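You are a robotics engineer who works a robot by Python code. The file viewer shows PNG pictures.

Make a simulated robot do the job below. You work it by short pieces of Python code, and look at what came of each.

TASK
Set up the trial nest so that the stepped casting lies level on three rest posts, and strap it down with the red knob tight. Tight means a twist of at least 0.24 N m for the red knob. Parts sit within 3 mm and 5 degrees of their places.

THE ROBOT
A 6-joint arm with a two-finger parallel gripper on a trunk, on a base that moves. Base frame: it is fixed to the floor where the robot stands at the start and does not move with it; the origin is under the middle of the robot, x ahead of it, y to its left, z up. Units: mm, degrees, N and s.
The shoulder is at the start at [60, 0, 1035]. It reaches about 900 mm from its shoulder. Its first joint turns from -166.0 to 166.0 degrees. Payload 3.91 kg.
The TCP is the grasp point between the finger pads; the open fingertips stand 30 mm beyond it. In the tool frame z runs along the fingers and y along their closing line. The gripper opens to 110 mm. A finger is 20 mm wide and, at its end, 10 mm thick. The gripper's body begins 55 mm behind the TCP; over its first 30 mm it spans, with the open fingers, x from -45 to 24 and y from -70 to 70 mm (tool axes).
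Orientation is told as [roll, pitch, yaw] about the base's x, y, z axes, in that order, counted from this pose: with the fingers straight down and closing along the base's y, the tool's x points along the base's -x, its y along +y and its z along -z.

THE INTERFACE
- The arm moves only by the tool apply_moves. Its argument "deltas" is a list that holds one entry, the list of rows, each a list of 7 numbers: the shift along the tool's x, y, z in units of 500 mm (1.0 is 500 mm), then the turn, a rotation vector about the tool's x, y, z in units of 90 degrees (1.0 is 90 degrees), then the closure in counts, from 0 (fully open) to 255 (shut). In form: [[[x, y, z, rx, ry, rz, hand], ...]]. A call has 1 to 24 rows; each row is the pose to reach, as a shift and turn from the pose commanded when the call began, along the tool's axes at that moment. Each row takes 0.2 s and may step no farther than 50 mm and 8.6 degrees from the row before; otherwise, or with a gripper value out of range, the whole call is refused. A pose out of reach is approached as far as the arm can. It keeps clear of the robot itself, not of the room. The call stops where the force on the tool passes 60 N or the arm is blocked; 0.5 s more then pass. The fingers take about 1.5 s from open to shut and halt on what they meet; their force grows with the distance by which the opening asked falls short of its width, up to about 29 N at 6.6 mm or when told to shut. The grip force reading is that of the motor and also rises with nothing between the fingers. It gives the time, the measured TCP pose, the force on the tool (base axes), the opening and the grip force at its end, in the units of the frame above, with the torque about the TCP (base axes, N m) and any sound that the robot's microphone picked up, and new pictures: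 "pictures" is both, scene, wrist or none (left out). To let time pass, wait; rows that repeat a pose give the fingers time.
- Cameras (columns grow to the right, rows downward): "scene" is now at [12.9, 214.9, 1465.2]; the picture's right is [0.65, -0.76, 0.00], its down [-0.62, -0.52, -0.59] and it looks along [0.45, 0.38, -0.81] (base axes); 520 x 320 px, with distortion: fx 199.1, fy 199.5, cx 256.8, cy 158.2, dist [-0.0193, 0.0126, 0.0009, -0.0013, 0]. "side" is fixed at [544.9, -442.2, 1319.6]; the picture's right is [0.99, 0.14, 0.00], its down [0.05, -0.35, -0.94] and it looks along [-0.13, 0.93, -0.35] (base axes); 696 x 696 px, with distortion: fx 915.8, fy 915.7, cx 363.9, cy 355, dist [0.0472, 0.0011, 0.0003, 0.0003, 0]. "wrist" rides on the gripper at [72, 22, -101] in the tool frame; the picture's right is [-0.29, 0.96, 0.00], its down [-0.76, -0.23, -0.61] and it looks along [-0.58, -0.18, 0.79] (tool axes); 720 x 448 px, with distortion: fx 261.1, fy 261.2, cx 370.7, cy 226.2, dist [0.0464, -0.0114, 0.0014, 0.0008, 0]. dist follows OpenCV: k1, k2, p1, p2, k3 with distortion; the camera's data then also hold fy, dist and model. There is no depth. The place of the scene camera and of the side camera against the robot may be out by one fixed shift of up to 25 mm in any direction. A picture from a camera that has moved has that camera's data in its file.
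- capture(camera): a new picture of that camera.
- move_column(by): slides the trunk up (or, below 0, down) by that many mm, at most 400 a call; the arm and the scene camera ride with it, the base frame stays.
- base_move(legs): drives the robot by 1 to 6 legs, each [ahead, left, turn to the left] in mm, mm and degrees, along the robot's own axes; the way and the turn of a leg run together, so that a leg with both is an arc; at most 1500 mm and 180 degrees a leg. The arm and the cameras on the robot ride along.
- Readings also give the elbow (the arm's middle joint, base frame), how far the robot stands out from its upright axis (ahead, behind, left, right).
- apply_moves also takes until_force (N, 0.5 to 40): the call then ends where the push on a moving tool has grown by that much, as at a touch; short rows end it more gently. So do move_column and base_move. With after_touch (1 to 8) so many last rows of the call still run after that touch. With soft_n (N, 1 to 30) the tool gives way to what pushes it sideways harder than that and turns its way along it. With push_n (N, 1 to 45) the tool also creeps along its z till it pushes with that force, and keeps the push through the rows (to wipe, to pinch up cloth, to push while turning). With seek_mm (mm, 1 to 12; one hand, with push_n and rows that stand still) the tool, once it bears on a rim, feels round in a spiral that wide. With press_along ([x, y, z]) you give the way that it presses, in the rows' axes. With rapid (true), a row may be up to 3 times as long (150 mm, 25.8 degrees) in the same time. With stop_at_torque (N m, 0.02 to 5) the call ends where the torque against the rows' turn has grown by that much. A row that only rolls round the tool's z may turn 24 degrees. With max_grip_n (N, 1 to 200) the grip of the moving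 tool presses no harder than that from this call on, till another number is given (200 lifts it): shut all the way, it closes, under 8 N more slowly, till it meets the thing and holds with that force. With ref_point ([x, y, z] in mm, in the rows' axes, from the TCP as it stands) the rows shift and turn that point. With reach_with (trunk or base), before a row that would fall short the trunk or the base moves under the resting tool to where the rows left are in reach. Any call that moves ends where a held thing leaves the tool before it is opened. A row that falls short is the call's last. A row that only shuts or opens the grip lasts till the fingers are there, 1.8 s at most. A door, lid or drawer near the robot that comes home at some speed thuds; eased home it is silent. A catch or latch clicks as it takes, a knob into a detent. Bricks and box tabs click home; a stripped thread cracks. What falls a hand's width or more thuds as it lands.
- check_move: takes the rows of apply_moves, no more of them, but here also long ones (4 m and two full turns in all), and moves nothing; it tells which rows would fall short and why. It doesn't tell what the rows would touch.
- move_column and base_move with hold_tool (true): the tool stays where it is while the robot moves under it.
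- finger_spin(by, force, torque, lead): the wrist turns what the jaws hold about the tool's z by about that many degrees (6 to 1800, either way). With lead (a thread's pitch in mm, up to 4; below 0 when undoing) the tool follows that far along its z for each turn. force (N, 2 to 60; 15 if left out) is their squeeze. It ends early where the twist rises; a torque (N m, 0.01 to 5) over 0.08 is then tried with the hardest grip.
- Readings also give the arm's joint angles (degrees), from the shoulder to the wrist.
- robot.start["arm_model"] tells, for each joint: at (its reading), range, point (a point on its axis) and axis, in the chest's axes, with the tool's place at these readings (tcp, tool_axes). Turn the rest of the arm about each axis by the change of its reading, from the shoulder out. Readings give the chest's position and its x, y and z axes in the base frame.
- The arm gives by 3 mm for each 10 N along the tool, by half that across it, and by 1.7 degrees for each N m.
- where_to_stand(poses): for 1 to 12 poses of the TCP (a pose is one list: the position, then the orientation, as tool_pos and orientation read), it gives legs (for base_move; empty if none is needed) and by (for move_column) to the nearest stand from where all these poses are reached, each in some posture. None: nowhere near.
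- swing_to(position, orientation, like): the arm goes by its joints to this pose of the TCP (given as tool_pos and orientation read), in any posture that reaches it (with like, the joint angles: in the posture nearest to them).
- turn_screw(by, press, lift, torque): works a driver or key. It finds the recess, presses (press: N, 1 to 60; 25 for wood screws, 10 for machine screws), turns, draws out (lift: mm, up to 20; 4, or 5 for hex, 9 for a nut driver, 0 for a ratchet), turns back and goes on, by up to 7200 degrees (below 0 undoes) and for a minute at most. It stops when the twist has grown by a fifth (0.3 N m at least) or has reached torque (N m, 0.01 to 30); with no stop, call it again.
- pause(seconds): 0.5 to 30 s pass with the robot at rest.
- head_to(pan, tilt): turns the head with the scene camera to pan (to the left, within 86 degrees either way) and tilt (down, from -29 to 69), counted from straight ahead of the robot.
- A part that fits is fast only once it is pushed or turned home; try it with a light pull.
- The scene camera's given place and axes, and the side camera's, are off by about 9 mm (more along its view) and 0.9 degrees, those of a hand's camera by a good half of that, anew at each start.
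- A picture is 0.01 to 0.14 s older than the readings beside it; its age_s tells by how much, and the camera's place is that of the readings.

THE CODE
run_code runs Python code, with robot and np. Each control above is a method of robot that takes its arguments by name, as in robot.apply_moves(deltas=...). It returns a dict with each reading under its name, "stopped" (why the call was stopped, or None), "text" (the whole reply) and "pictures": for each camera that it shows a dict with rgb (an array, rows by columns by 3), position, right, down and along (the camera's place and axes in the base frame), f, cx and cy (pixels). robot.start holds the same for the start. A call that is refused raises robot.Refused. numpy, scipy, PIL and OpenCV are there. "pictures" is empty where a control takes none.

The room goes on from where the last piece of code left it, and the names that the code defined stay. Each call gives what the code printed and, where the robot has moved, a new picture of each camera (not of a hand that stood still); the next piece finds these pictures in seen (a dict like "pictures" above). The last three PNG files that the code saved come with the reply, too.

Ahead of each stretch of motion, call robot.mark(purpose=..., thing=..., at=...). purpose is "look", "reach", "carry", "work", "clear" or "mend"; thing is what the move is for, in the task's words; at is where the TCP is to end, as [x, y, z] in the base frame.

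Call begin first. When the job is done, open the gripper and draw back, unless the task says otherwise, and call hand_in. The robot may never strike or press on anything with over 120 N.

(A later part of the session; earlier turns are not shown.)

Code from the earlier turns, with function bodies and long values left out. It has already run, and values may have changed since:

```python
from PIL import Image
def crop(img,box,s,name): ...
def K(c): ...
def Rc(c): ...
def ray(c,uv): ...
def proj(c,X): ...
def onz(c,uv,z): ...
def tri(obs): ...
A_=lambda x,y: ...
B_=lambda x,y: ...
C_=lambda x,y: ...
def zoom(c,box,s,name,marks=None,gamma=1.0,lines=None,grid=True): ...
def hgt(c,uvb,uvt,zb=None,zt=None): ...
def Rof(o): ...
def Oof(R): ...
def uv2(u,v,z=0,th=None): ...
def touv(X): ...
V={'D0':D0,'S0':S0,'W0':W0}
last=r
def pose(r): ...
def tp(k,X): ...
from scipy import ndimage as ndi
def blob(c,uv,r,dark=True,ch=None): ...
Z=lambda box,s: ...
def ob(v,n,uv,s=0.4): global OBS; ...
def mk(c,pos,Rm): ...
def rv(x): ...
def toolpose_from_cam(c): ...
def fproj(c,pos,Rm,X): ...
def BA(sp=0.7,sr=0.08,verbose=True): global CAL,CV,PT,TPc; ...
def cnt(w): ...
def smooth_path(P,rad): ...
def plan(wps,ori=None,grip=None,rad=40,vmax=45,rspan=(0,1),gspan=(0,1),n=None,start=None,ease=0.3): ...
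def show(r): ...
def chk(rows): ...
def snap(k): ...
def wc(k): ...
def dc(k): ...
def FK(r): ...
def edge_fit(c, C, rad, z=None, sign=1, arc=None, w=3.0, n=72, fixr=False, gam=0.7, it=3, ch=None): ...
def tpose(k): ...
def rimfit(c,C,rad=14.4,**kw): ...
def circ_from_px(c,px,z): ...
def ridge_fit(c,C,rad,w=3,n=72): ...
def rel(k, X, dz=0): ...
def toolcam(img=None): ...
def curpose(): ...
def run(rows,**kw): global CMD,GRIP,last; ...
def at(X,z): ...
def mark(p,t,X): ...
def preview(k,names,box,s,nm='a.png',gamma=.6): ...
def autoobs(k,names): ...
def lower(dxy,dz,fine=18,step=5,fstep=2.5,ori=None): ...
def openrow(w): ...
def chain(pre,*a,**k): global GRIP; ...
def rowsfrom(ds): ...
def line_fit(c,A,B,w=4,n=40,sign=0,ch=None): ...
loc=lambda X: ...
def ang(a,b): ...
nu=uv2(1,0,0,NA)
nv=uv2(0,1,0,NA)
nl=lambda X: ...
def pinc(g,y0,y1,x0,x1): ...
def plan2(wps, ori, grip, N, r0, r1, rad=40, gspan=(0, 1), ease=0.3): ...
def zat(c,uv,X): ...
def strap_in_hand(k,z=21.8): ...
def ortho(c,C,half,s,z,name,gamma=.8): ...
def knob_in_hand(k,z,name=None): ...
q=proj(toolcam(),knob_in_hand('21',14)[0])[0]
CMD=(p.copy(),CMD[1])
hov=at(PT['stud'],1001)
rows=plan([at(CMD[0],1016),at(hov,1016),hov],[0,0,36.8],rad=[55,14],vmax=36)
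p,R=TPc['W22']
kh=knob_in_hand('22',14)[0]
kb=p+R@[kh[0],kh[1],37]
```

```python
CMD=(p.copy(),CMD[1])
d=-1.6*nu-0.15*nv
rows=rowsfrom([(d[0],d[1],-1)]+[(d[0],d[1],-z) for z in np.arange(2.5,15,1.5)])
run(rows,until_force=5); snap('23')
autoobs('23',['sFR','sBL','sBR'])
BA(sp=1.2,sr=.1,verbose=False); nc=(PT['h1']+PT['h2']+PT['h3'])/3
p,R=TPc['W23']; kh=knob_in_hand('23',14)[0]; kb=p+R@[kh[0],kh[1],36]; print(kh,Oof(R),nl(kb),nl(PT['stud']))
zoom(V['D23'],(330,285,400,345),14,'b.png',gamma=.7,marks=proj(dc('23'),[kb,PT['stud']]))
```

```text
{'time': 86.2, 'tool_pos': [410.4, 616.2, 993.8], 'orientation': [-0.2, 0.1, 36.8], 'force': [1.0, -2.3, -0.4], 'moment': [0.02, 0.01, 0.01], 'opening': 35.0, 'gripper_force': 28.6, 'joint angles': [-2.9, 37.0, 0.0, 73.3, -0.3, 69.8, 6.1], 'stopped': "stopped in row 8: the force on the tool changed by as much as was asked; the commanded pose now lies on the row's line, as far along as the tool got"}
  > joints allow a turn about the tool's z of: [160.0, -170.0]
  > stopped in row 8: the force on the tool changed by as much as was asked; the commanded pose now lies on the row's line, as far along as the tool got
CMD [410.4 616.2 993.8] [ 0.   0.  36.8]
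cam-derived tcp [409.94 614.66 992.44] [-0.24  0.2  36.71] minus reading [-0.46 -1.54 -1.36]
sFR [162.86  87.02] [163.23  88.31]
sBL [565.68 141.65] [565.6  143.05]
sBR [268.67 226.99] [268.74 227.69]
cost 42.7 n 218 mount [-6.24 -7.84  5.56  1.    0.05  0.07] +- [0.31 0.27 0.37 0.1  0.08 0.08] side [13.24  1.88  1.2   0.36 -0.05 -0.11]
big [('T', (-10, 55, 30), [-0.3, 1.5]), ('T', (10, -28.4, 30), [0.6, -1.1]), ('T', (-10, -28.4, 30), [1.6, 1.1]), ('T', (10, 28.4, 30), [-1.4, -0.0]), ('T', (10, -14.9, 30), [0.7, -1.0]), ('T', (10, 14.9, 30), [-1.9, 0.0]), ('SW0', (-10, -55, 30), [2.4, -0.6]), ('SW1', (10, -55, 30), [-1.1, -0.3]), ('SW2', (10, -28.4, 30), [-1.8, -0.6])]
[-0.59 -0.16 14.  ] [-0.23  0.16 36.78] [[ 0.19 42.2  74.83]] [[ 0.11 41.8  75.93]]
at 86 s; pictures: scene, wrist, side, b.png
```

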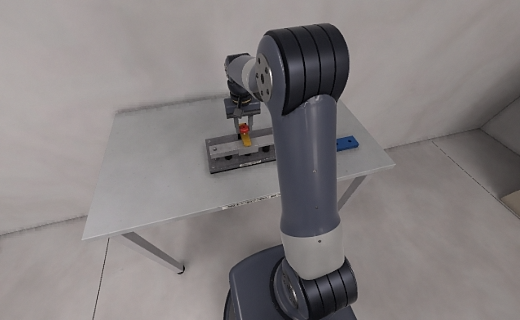

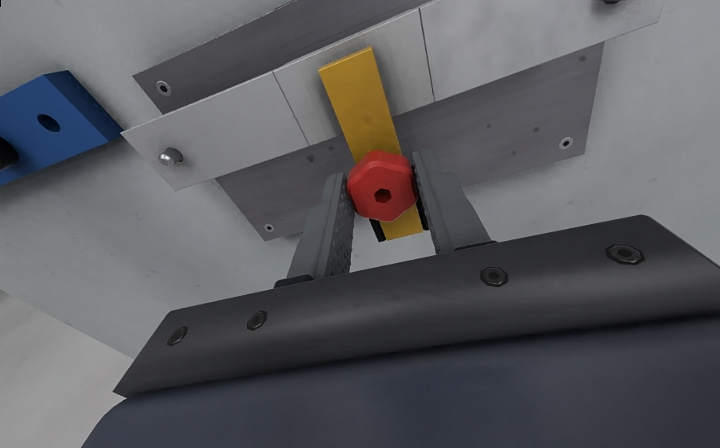

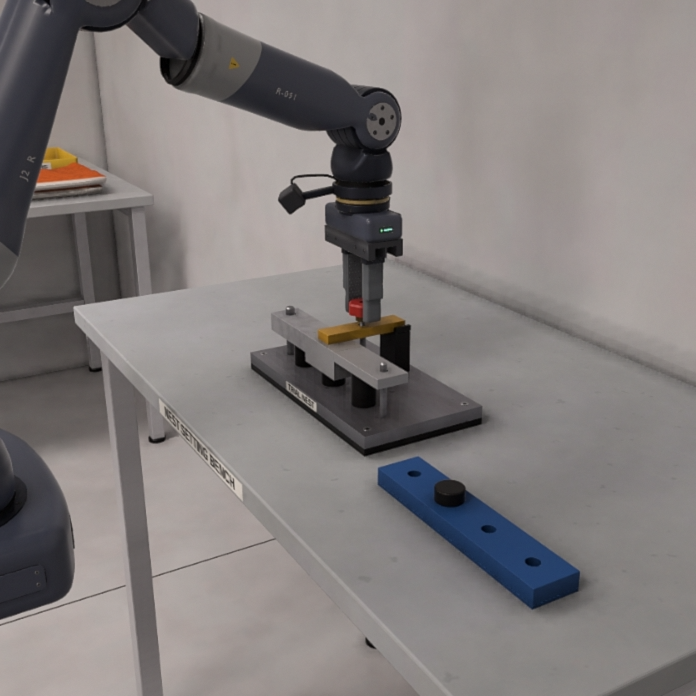

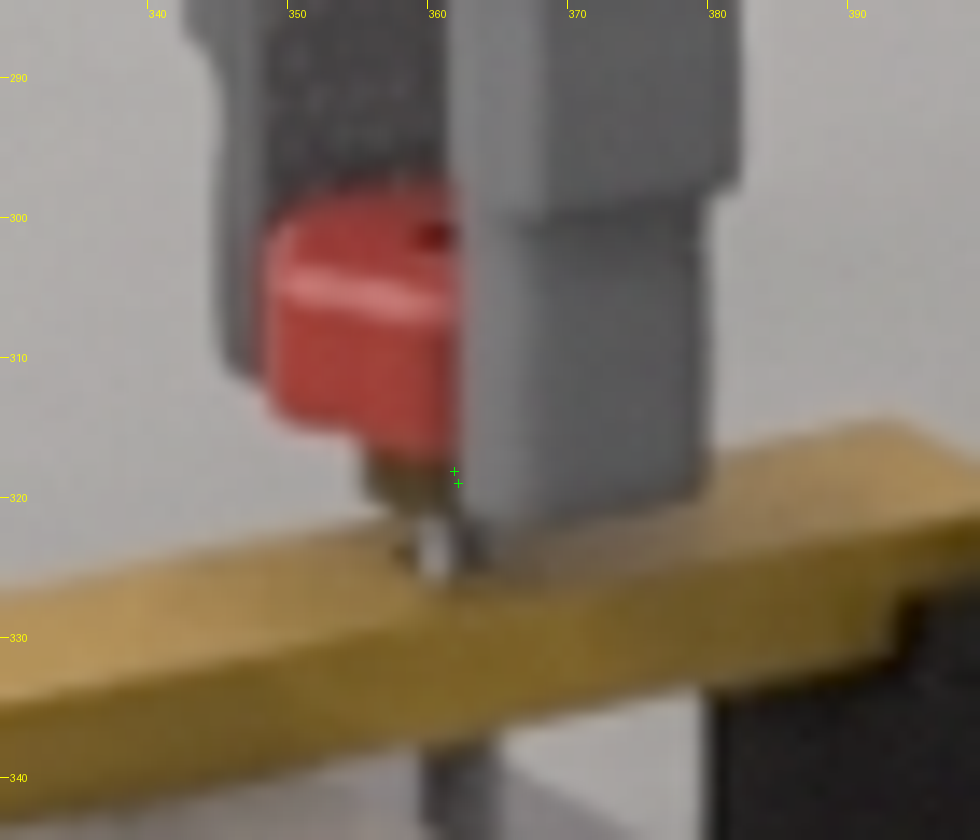

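```python
CMD=(p.copy(),CMD[1])
mark('work','red knob',at(CMD[0],992))
angs=[0,6,20,40,60,80,100,120,138,148,150]
rows=[[0.,0.,0.,0.,0.,a_/90,255.] for a_ in angs]
run(rows,push_n=5,stop_at_torque=0.15,ref_point=[-.5,-.1,0.]); snap('24')
zoom(V['D24'],(330,285,400,345),14,'b.png',gamma=.7)
print(knob_in_hand('24',14))
```

```text
{'time': 88.8, 'tool_pos': [409.4, 615.2, 992.9], 'orientation': [0.2, -0.2, -112.9], 'force': [0.7, -4.7, 3.9], 'moment': [-0.04, 0.24, 0.03], 'opening': 35.0, 'gripper_force': 28.7, 'joint angles': [-2.8, 37.2, 0.0, 73.2, -0.2, 69.7, 155.7], 'stopped': None}
  > joints allow a turn about the tool's z of: [10.0, -320.0]
CMD [409.4 615.2 992.9] [   0.     0.  -113.2]
cam-derived tcp [407.67 614.9  990.78] [   0.06   -0.24 -112.88] minus reading [-1.73 -0.3  -2.12]
(array([-0.8 , -0.17, 14.  ]), np.float64(4.050186608672349))
at 89 s; pictures: scene, wrist, side, b.png
```

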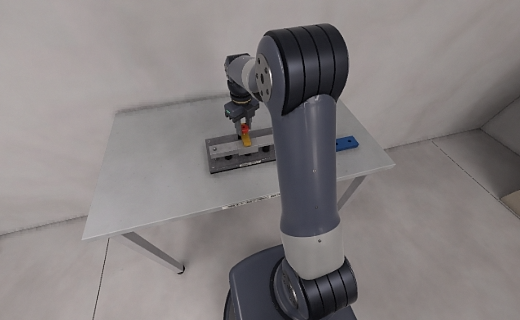

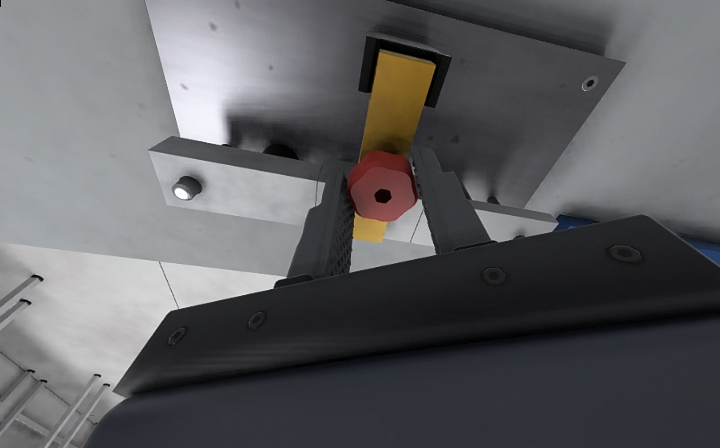

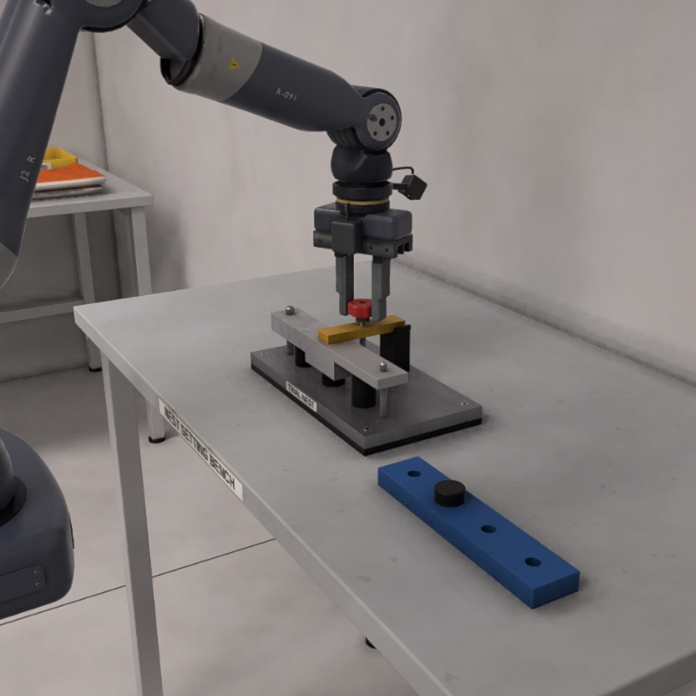

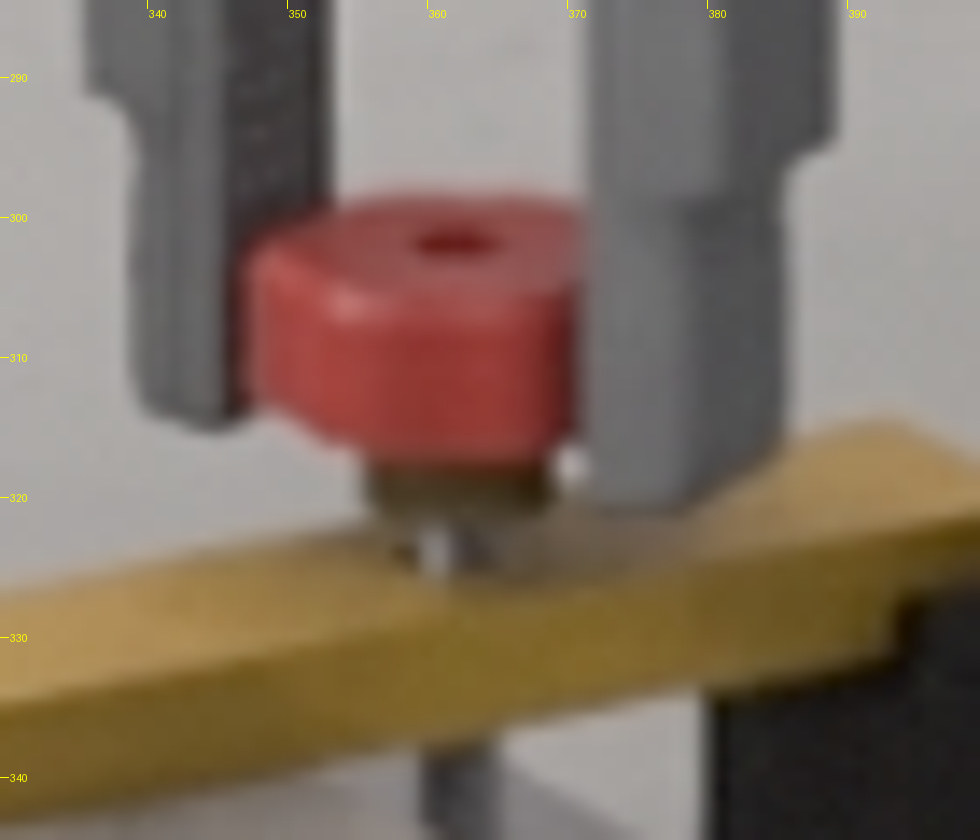

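```python
mark('work','red knob',at(CMD[0],993))
rows=rowsfrom([(0,-.6,1.4),(0,-.6,2.8),(0,-.6,2.8),(0,-.6,2.8)])
run(rows); snap('25')
zoom(V['D25'],(330,285,400,345),14,'b.png',gamma=.7)
def knobz(k):
    c=dc(k); q=blob(c,KP,3,ch=1); return q
KP=(362,301.8); print([np.round(knobz(k),2) for k in ['24','25']])
```

```text
{'time': 89.6, 'tool_pos': [409.4, 615.2, 992.9], 'orientation': [0.2, -0.3, -113.0], 'force': [1.8, -5.5, -0.6], 'moment': [0.03, 0.27, -0.01], 'opening': 35.0, 'gripper_force': 29.1, 'joint angles': [-2.9, 37.1, 0.0, 73.3, -0.2, 69.7, 155.8], 'stopped': None}
  > mean force: [1.06, -4.47, -0.14]
  > joints allow a turn about the tool's z of: [10.0, -320.0]
CMD [409.4 614.6 995.7] [   0.     0.  -113.2]
cam-derived tcp [407.67 614.92 990.76] [   0.11   -0.24 -112.95] minus reading [-1.73 -0.28 -2.14]
[array([361.81, 301.76]), array([361.9 , 301.62])]
at 90 s; pictures: scene, wrist, side, b.png
```

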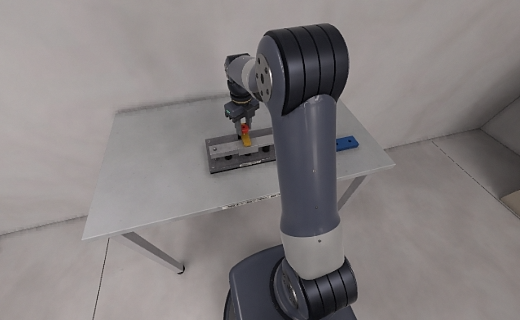

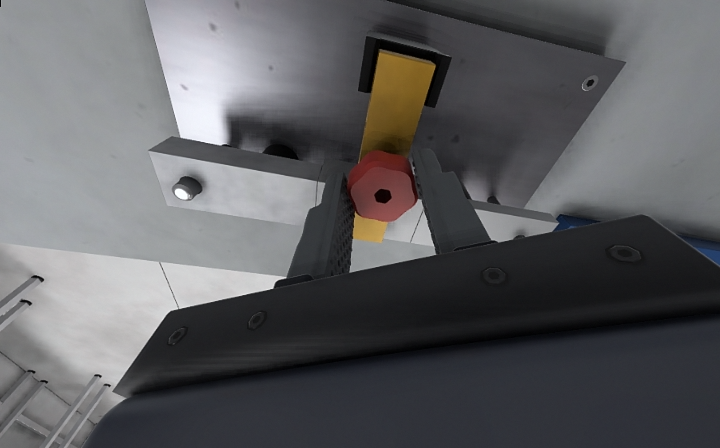

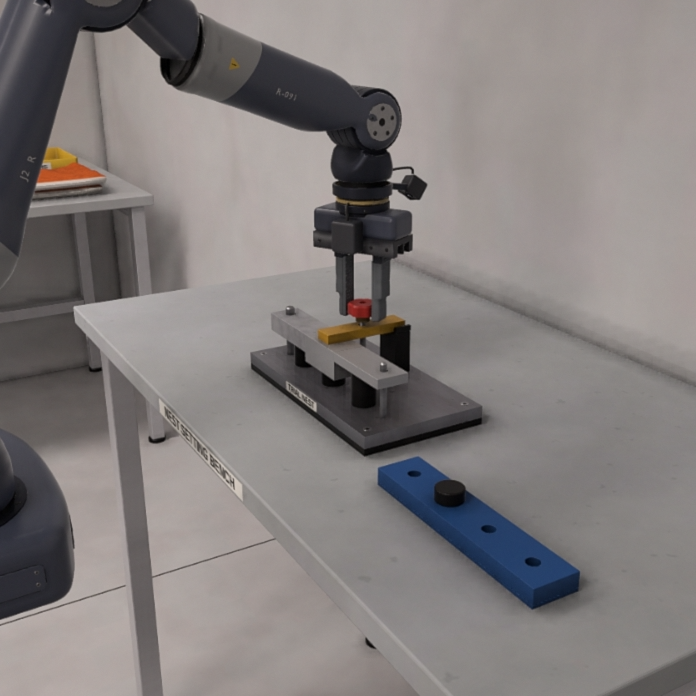

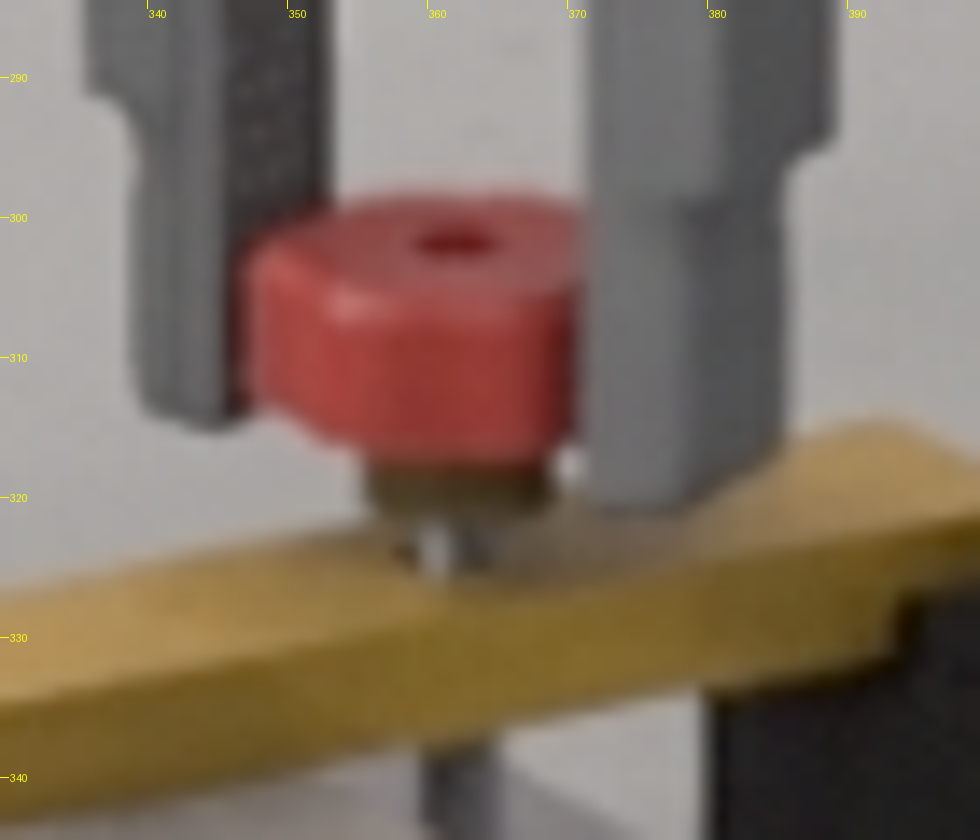

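```python
rows=rowsfrom([(0.1,-.6,2),(0.1,-.6,2),(0.1,-.6,2)])
run(rows); snap('26')
print([np.round(knobz(k),2) for k in ['25','26']])
```

```text
{'time': 90.3, 'tool_pos': [409.4, 615.2, 992.9], 'orientation': [0.2, -0.2, -113.0], 'force': [0.5, -2.4, -4.9], 'moment': [-0.06, 0.08, 0.04], 'opening': 35.0, 'gripper_force': 29.2, 'joint angles': [-2.8, 37.0, 0.0, 73.4, -0.2, 69.7, 155.8], 'stopped': None}
  > mean force: [0.13, -2.8, -5.18]
  > joints allow a turn about the tool's z of: [10.0, -320.0]
CMD [409.5 614.  997.7] [   0.     0.  -113.2]
cam-derived tcp [407.66 614.94 990.76] [   0.09   -0.23 -112.95] minus reading [-1.74 -0.26 -2.14]
[array([361.9 , 301.62]), array([361.74, 301.67])]
at 90 s; pictures: scene, wrist, side
```

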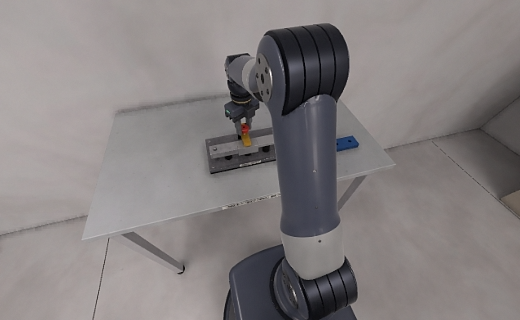

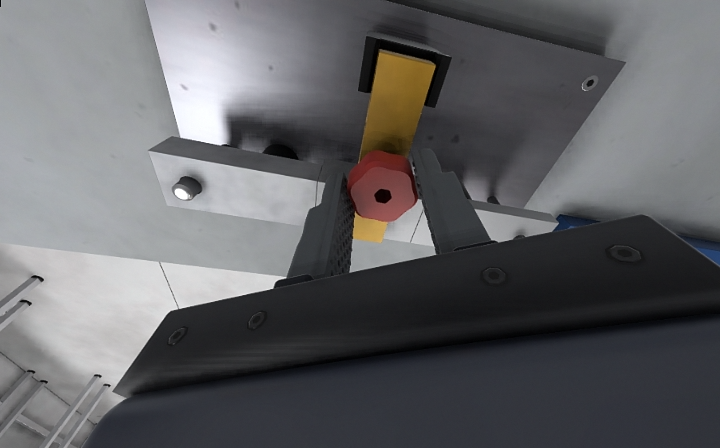

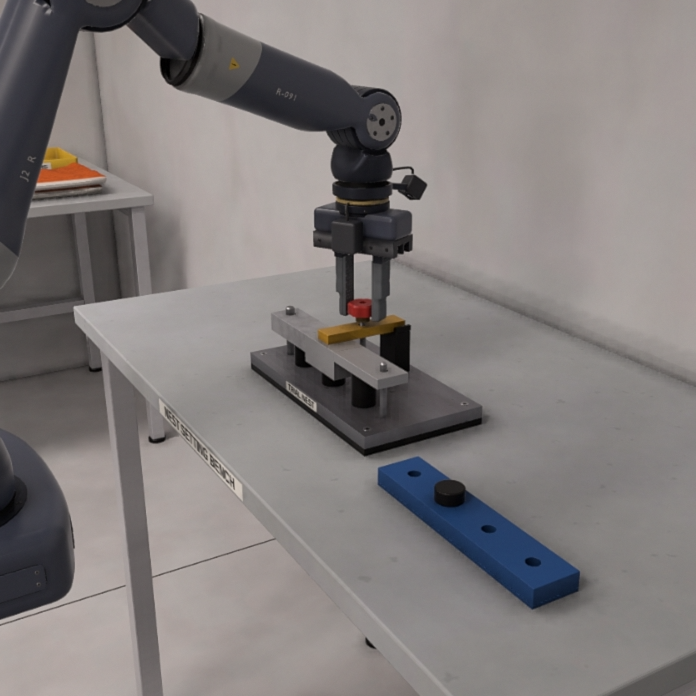

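```python
run(rowsfrom([(0,-.4,-2.2)]))
mark('work','red knob',at(CMD[0],986))
r=robot.finger_spin(by=1800,force=15,torque=0.33,lead=1.25); last=r; show(r)
snap('27'); GRIP=float(round(cnt(last['opening'])))
zoom(V['D27'],(330,285,400,345),14,'b.png',gamma=.7)
```

```text
{'time': 90.8, 'tool_pos': [409.4, 615.2, 992.9], 'orientation': [0.2, -0.2, -113.0], 'force': [-1.5, -2.0, -0.3], 'moment': [-0.09, 0.19, 0.03], 'opening': 35.0, 'gripper_force': 29.1, 'joint angles': [-2.8, 37.1, 0.0, 73.4, -0.2, 69.6, 155.8], 'stopped': None}
  > joints allow a turn about the tool's z of: [10.0, -320.0]
CMD [409.5 613.6 995.5] [   0.     0.  -113.2]
{'time': 149.3, 'tool_pos': [410.2, 615.7, 989.5], 'orientation': [0.3, 0.0, -103.4], 'force': [0.1, -0.5, 0.4], 'moment': [0.01, 0.01, 0.01], 'opening': 54.1, 'gripper_force': 0.1, 'joint angles': [-2.8, 37.0, 0.0, 74.0, -0.2, 68.7, 146.2], 'stopped': None}
  > mean force: [-0.09, 0.3, -0.2]
  > fingers rolled: 890.0
  > strokes: 6
cam-derived tcp [407.9  614.25 989.56] [   0.31    0.18 -103.42] minus reading [-2.3  -1.45  0.06]
at 149 s; pictures: scene, wrist, side, b.png
```

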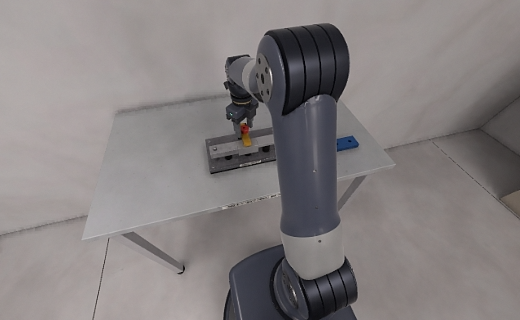

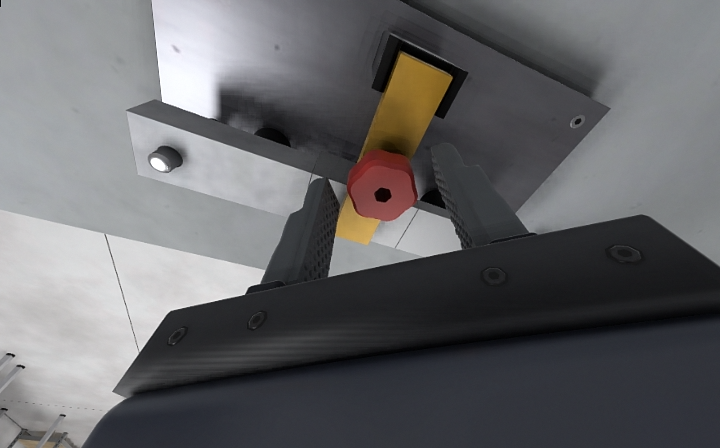

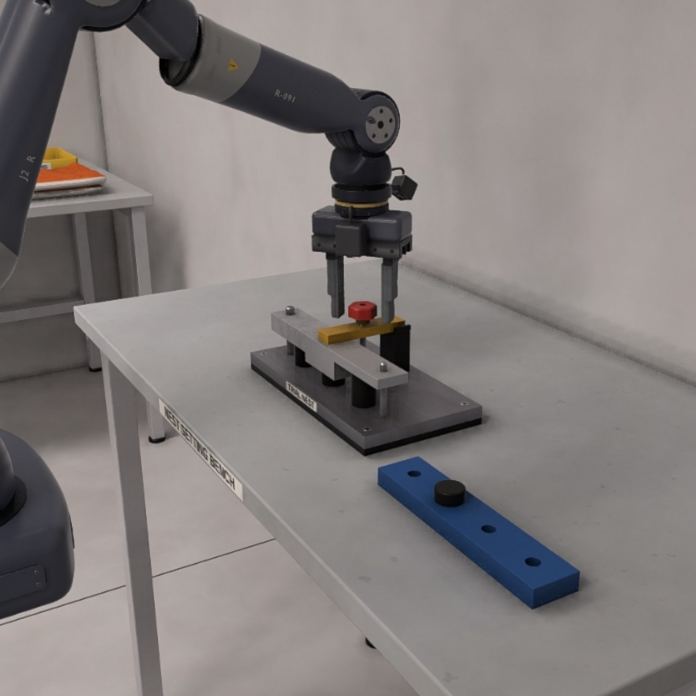

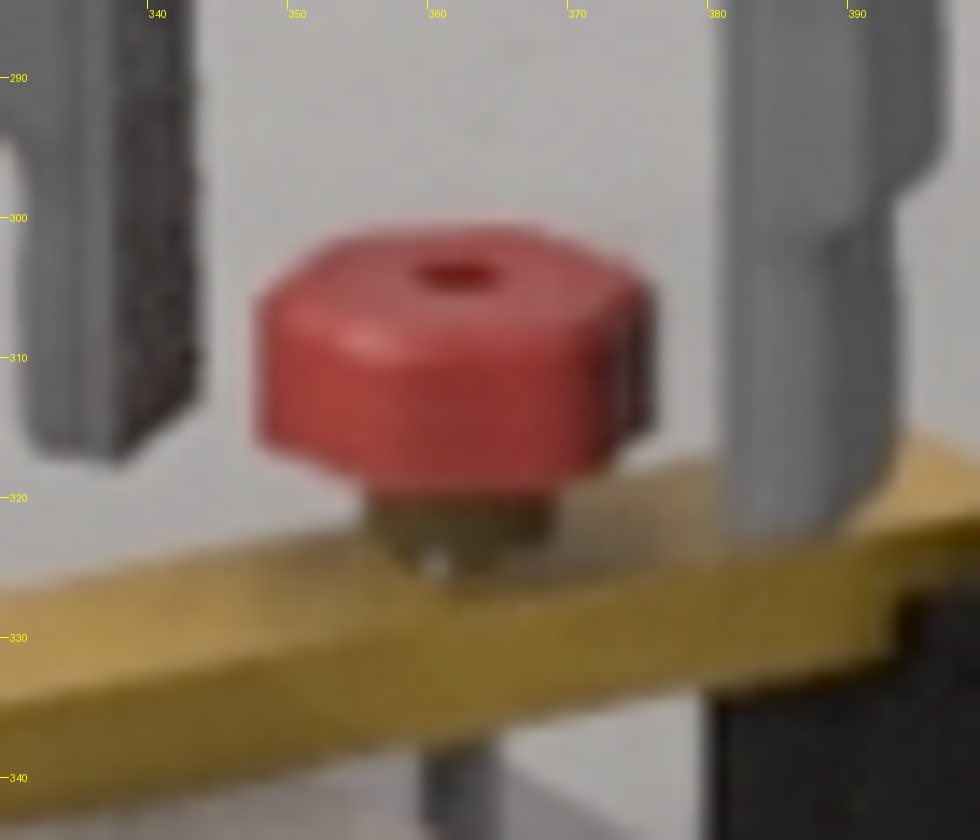

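```python
mark('work','red knob',at(CMD[0],985.5))
r=robot.finger_spin(by=1800,force=15,torque=0.33,lead=1.25); last=r; show(r)
snap('28'); GRIP=float(round(cnt(last['opening'])))
zoom(V['D28'],(330,285,400,345),14,'b.png',gamma=.7)
KP=(362,305); print([np.round(knobz(k),2) for k in ['27','28']])
```

```text
{'time': 215.6, 'tool_pos': [408.8, 615.0, 987.2], 'orientation': [-0.4, -0.8, -3.9], 'force': [0.1, 0.3, 0.4], 'moment': [-0.01, -0.03, 0.02], 'opening': 54.7, 'gripper_force': 0.0, 'joint angles': [-3.1, 37.1, 0.0, 74.2, -0.9, 68.5, 47.3], 'stopped': 'the twist at the wrist rose to the torque asked for'}
  > mean force: [0.18, 0.1, -0.23]
  > fingers rolled: 793.0
  > strokes: 7
  > stopped: the twist at the wrist rose to the torque asked for
cam-derived tcp [408.04 614.26 987.19] [-0.56 -0.77 -3.83] minus reading [-0.76 -0.74 -0.01]
[array([362.46, 304.79]), array([358.21, 302.31])]
at 216 s; pictures: scene, wrist, side, b.png
```

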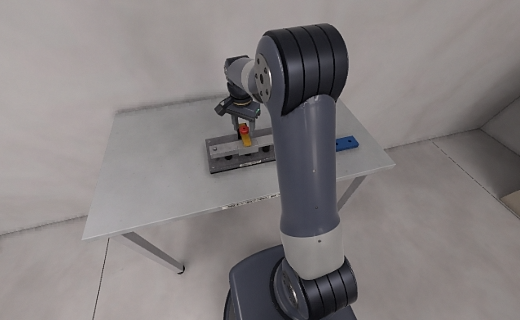

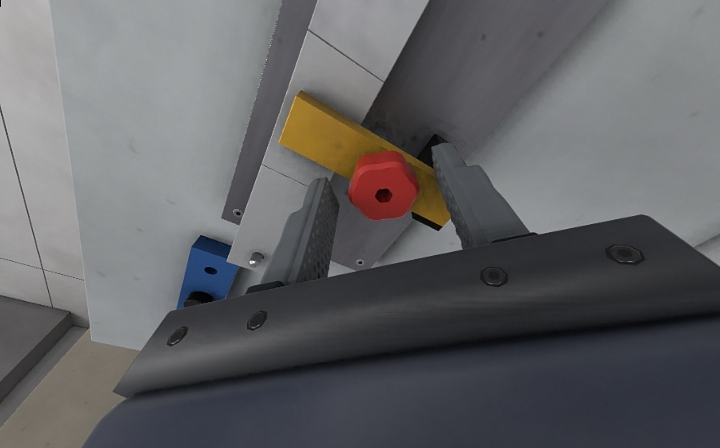

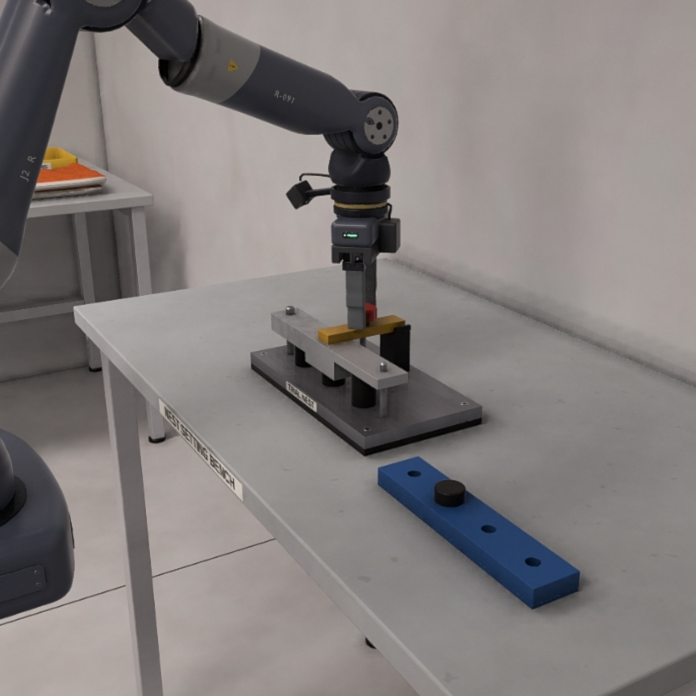

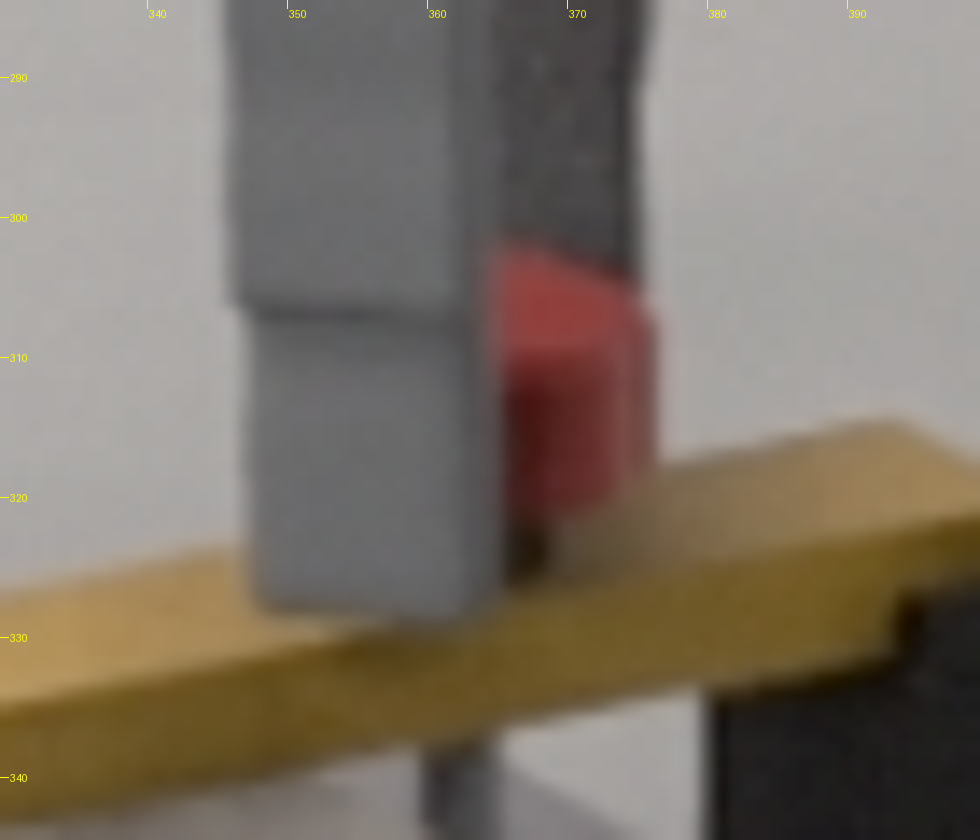

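```python
for k,ns in [('24',['sBR']),('27',['sBR']),('28',['sFR','sBR'])]: autoobs(k,ns)
BA(sp=1.2,sr=.1,verbose=False); nc=(PT['h1']+PT['h2']+PT['h3'])/3
for k in ['23','24','27','28']:
    p,R=TPc['W'+k]; kh,rad=knob_in_hand(k,14); q=proj(toolcam(),kh)[0]
    print(k,p,kh,rad,'knob top over plate',zat(wc(k),q,PT['stud']))
for k,uv in [('24',(361.81,301.76)),('27',Z((330,285),14)(456,274))]: print(k,zat(dc(k),uv,PT['stud']))
print('strap top',zat(dc('21'),Z((300,270),8)(497,437),PT['stud']))
zoom(V['D28'],(352,298,386,334),26,'a.png',gamma=.5)
zoom(V['D27'],(352,298,386,334),26,'b.png',gamma=.5)
```

```text
sBR [592.49  79.56] [593.12  79.95]
sBR [578.97 119.18] [577.48 121.02]
sFR [238.49 213.22] [237.76 213.04]
sBR [360.48 262.24] [359.84 262.24]
cost 43.4 n 226 mount [-6.23 -7.83  5.51  0.99  0.05  0.07] +- [0.31 0.26 0.37 0.1  0.08 0.07] side [13.29  2.1   1.1   0.36 -0.04 -0.11]
big [('T', (-10, 55, 30), [-0.3, 1.6]), ('T', (10, -28.4, 30), [0.6, -1.1]), ('T', (-10, -28.4, 30), [1.6, 1.2]), ('T', (10, 28.4, 30), [-1.5, 0.0]), ('T', (10, 14.9, 30), [-1.9, 0.1]), ('SW0', (-10, -55, 30), [2.3, -0.6]), ('SW1', (10, -55, 30), [-1.1, -0.3]), ('SW2', (10, -28.4, 30), [-1.8, -0.5])]
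23 [409.49 615.05 992.78] [-0.58 -0.15 14.  ] 4.099011944700645 knob top over plate [ 0.   41.86 97.49]
24 [408.25 615.19 991.62] [-0.79 -0.16 14.  ] 4.0523691154230495 knob top over plate [-1.12 41.46 97.86]
27 [409.85 615.57 989.53] [-0.22 -0.05 14.  ] 4.066798638933675 knob top over plate [ 0.06 41.8  92.69]
28 [408.73 614.97 987.18] [-0.66  0.23 14.  ] 4.063264064820722 knob top over plate [ 0.06 41.9  90.97]
24 [ 0.05 41.72 97.08]
27 [ 0.21 41.99 94.12]
strap top [-0.1  41.47 68.22]
at 216 s; pictures: a.png, b.png
```

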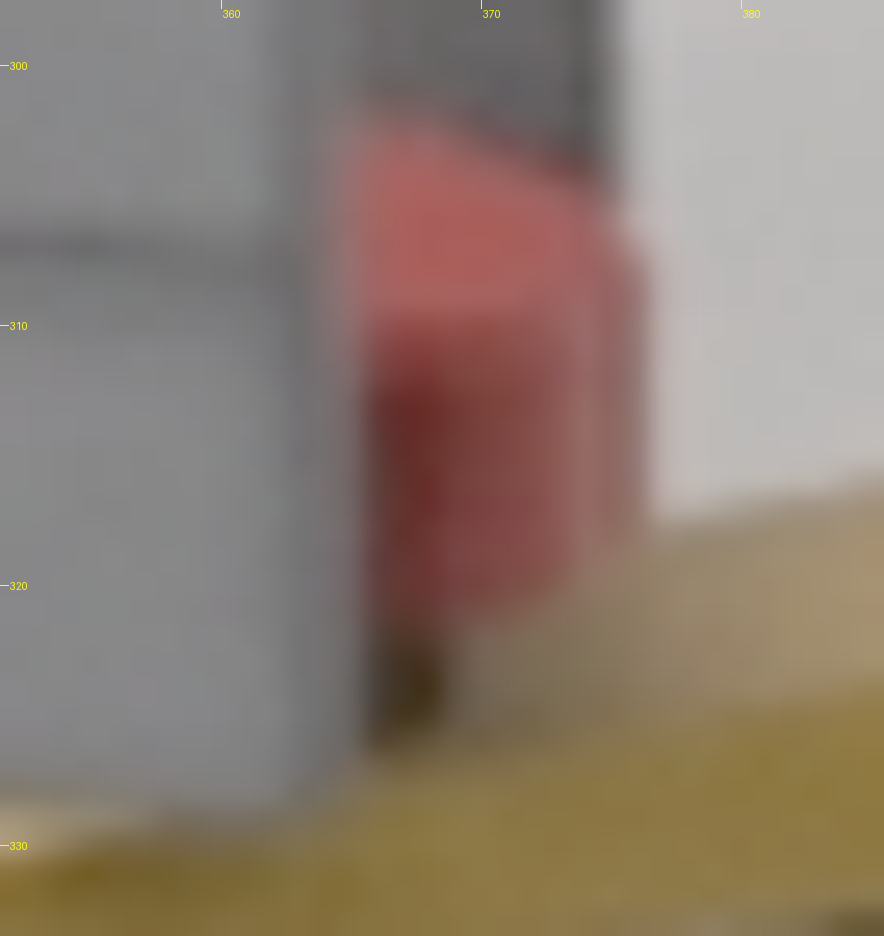

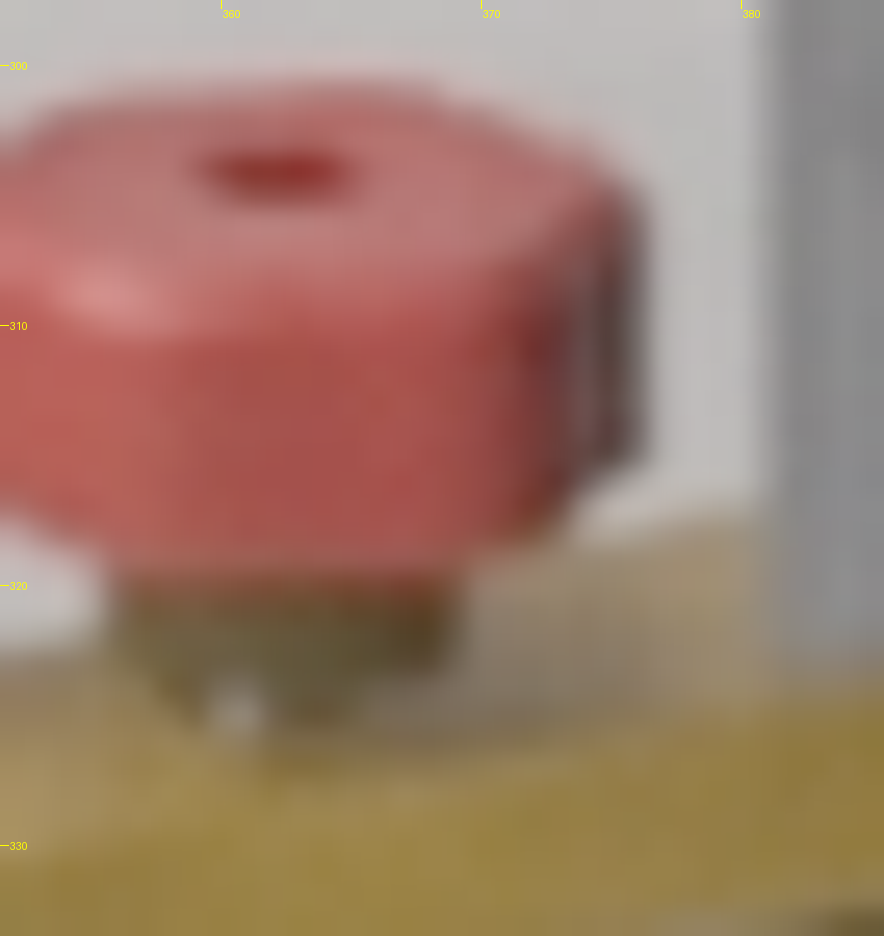

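```python
CMD=pose(last)
tgt=at(CMD[0]-90*nv,1130)
mark('clear','red knob',tgt)
rows=plan([at(CMD[0],1070),tgt],[0,0,20],cnt(110),rad=40,vmax=30,rspan=(.3,1),gspan=(.25,.8))
run(rows); snap('29')
zoom(V['D29'],(245,285,445,455),6,'b.png',gamma=.7)
zoom(V['D29'],(335,292,405,345),14,'c.png',gamma=.6)
zoom(V['W29'],(200,30,560,270),3.4,'a.png',gamma=.9)
```

```text
{'time': 218.3, 'tool_pos': [339.0, 559.0, 1130.3], 'orientation': [-0.3, 0.2, 19.7], 'force': [0.8, -0.4, -0.9], 'moment': [-0.05, -0.01, -0.02], 'opening': 109.8, 'gripper_force': 0.2, 'joint angles': [-3.7, 17.0, 0.0, 77.4, -0.2, 85.8, 24.0], 'stopped': None}
  > joints allow a turn about the tool's z of: [140.0, -190.0]
CMD [ 338.57  558.71 1130.  ] [ 0.  0. 20.]
cam-derived tcp [ 338.75  557.6  1129.22] [-0.32  0.32 19.67] minus reading [-0.25 -1.4  -1.08]
at 218 s; pictures: scene, wrist, side, b.png, c.png, a.png
```

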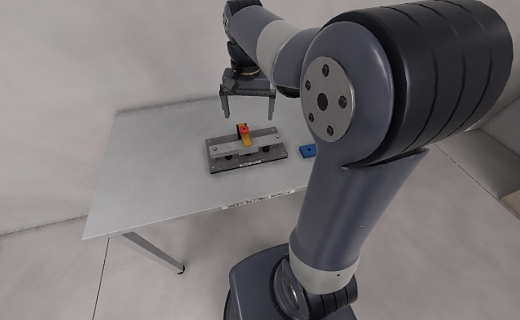

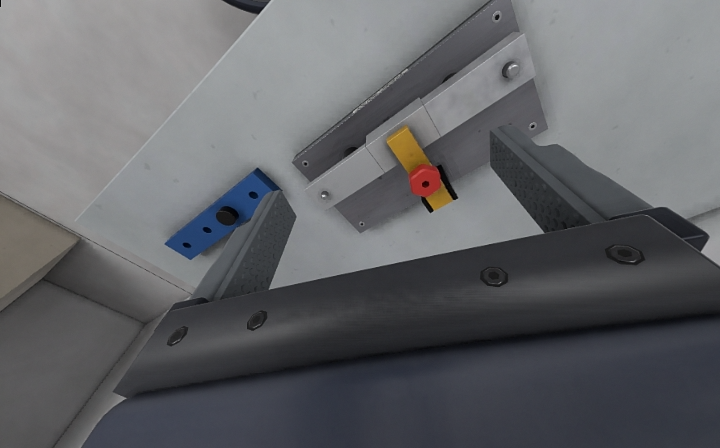

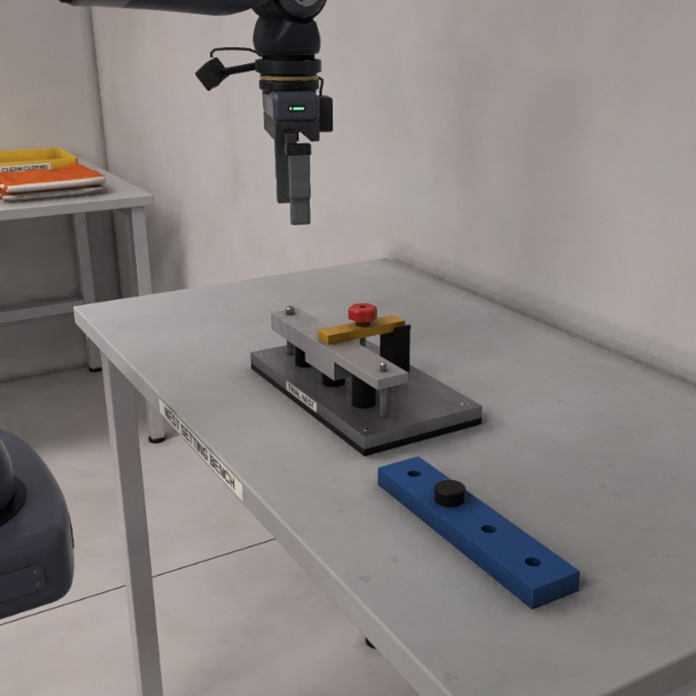

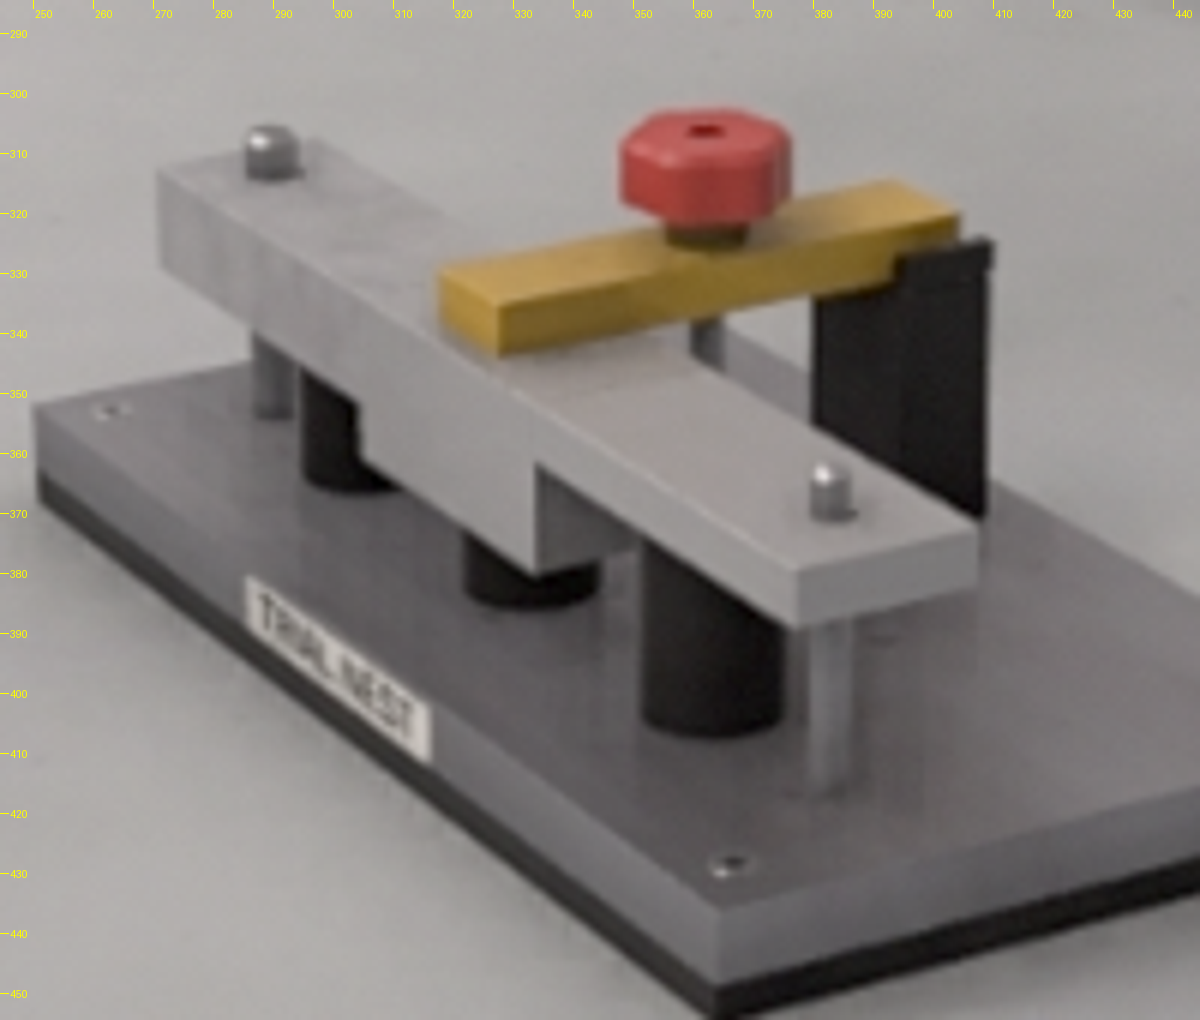

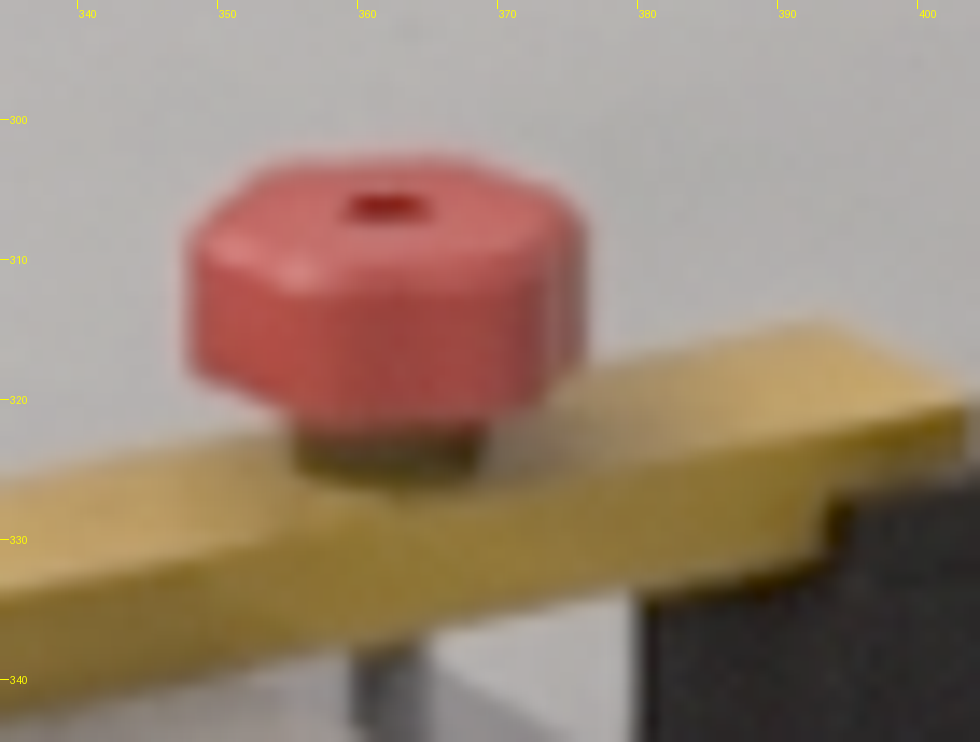

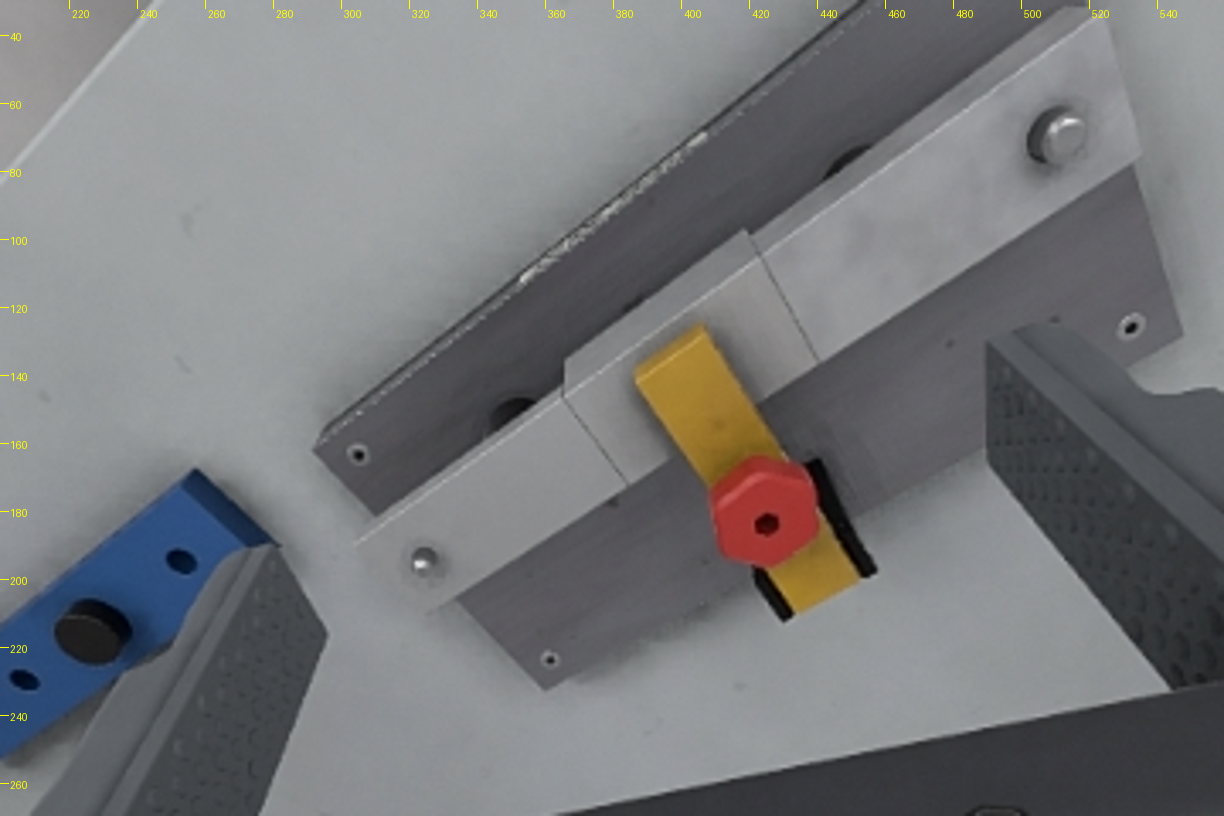

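```python
f=Z((245,285),6); c=dc('29')
def onfront(uv,v=-19.4):
    o,d=ray(c,uv); t=(v-(o-nc)@nv)/(d@nv); return nl(o+t*d)[0]
for nm,uv in [('top L',f(158,173)),('top mid',f(538,410)),('top R',f(797,568)),('under L',f(300,363)),('under L seam',f(360,402)),('under mid',f(538,576)),('under R',f(700,567)),('under R end',f(797,630))]: print(nm,onfront(uv))
g=Z((250,260),6)
for nm,uv,n in [('post L',g(336,484),'h1'),('post M',g(501,647),'h2'),('post R',g(682,654),'h3')]: print(nm,zat(dc('14'),uv,PT[n]))
```

```text
top L [-132.23  -19.4    54.88]
top mid [ 39.38 -19.4   55.37]
top R [135.61 -19.4   56.35]
under L [-64.69 -19.4   31.87]
under L seam [-37.15 -19.4   32.04]
under mid [ 38.42 -19.4   19.96]
under R [101.18 -19.4   44.27]
under R end [135.69 -19.4   44.18]
post L [-73.39   0.82  31.84]
post M [ 0.11  0.3  19.51]
post R [73.65 -0.37 43.48]
at 218 s; pictures: none, as the robot has not moved
```

Request:
hand_in()

```text
Handed in.
```

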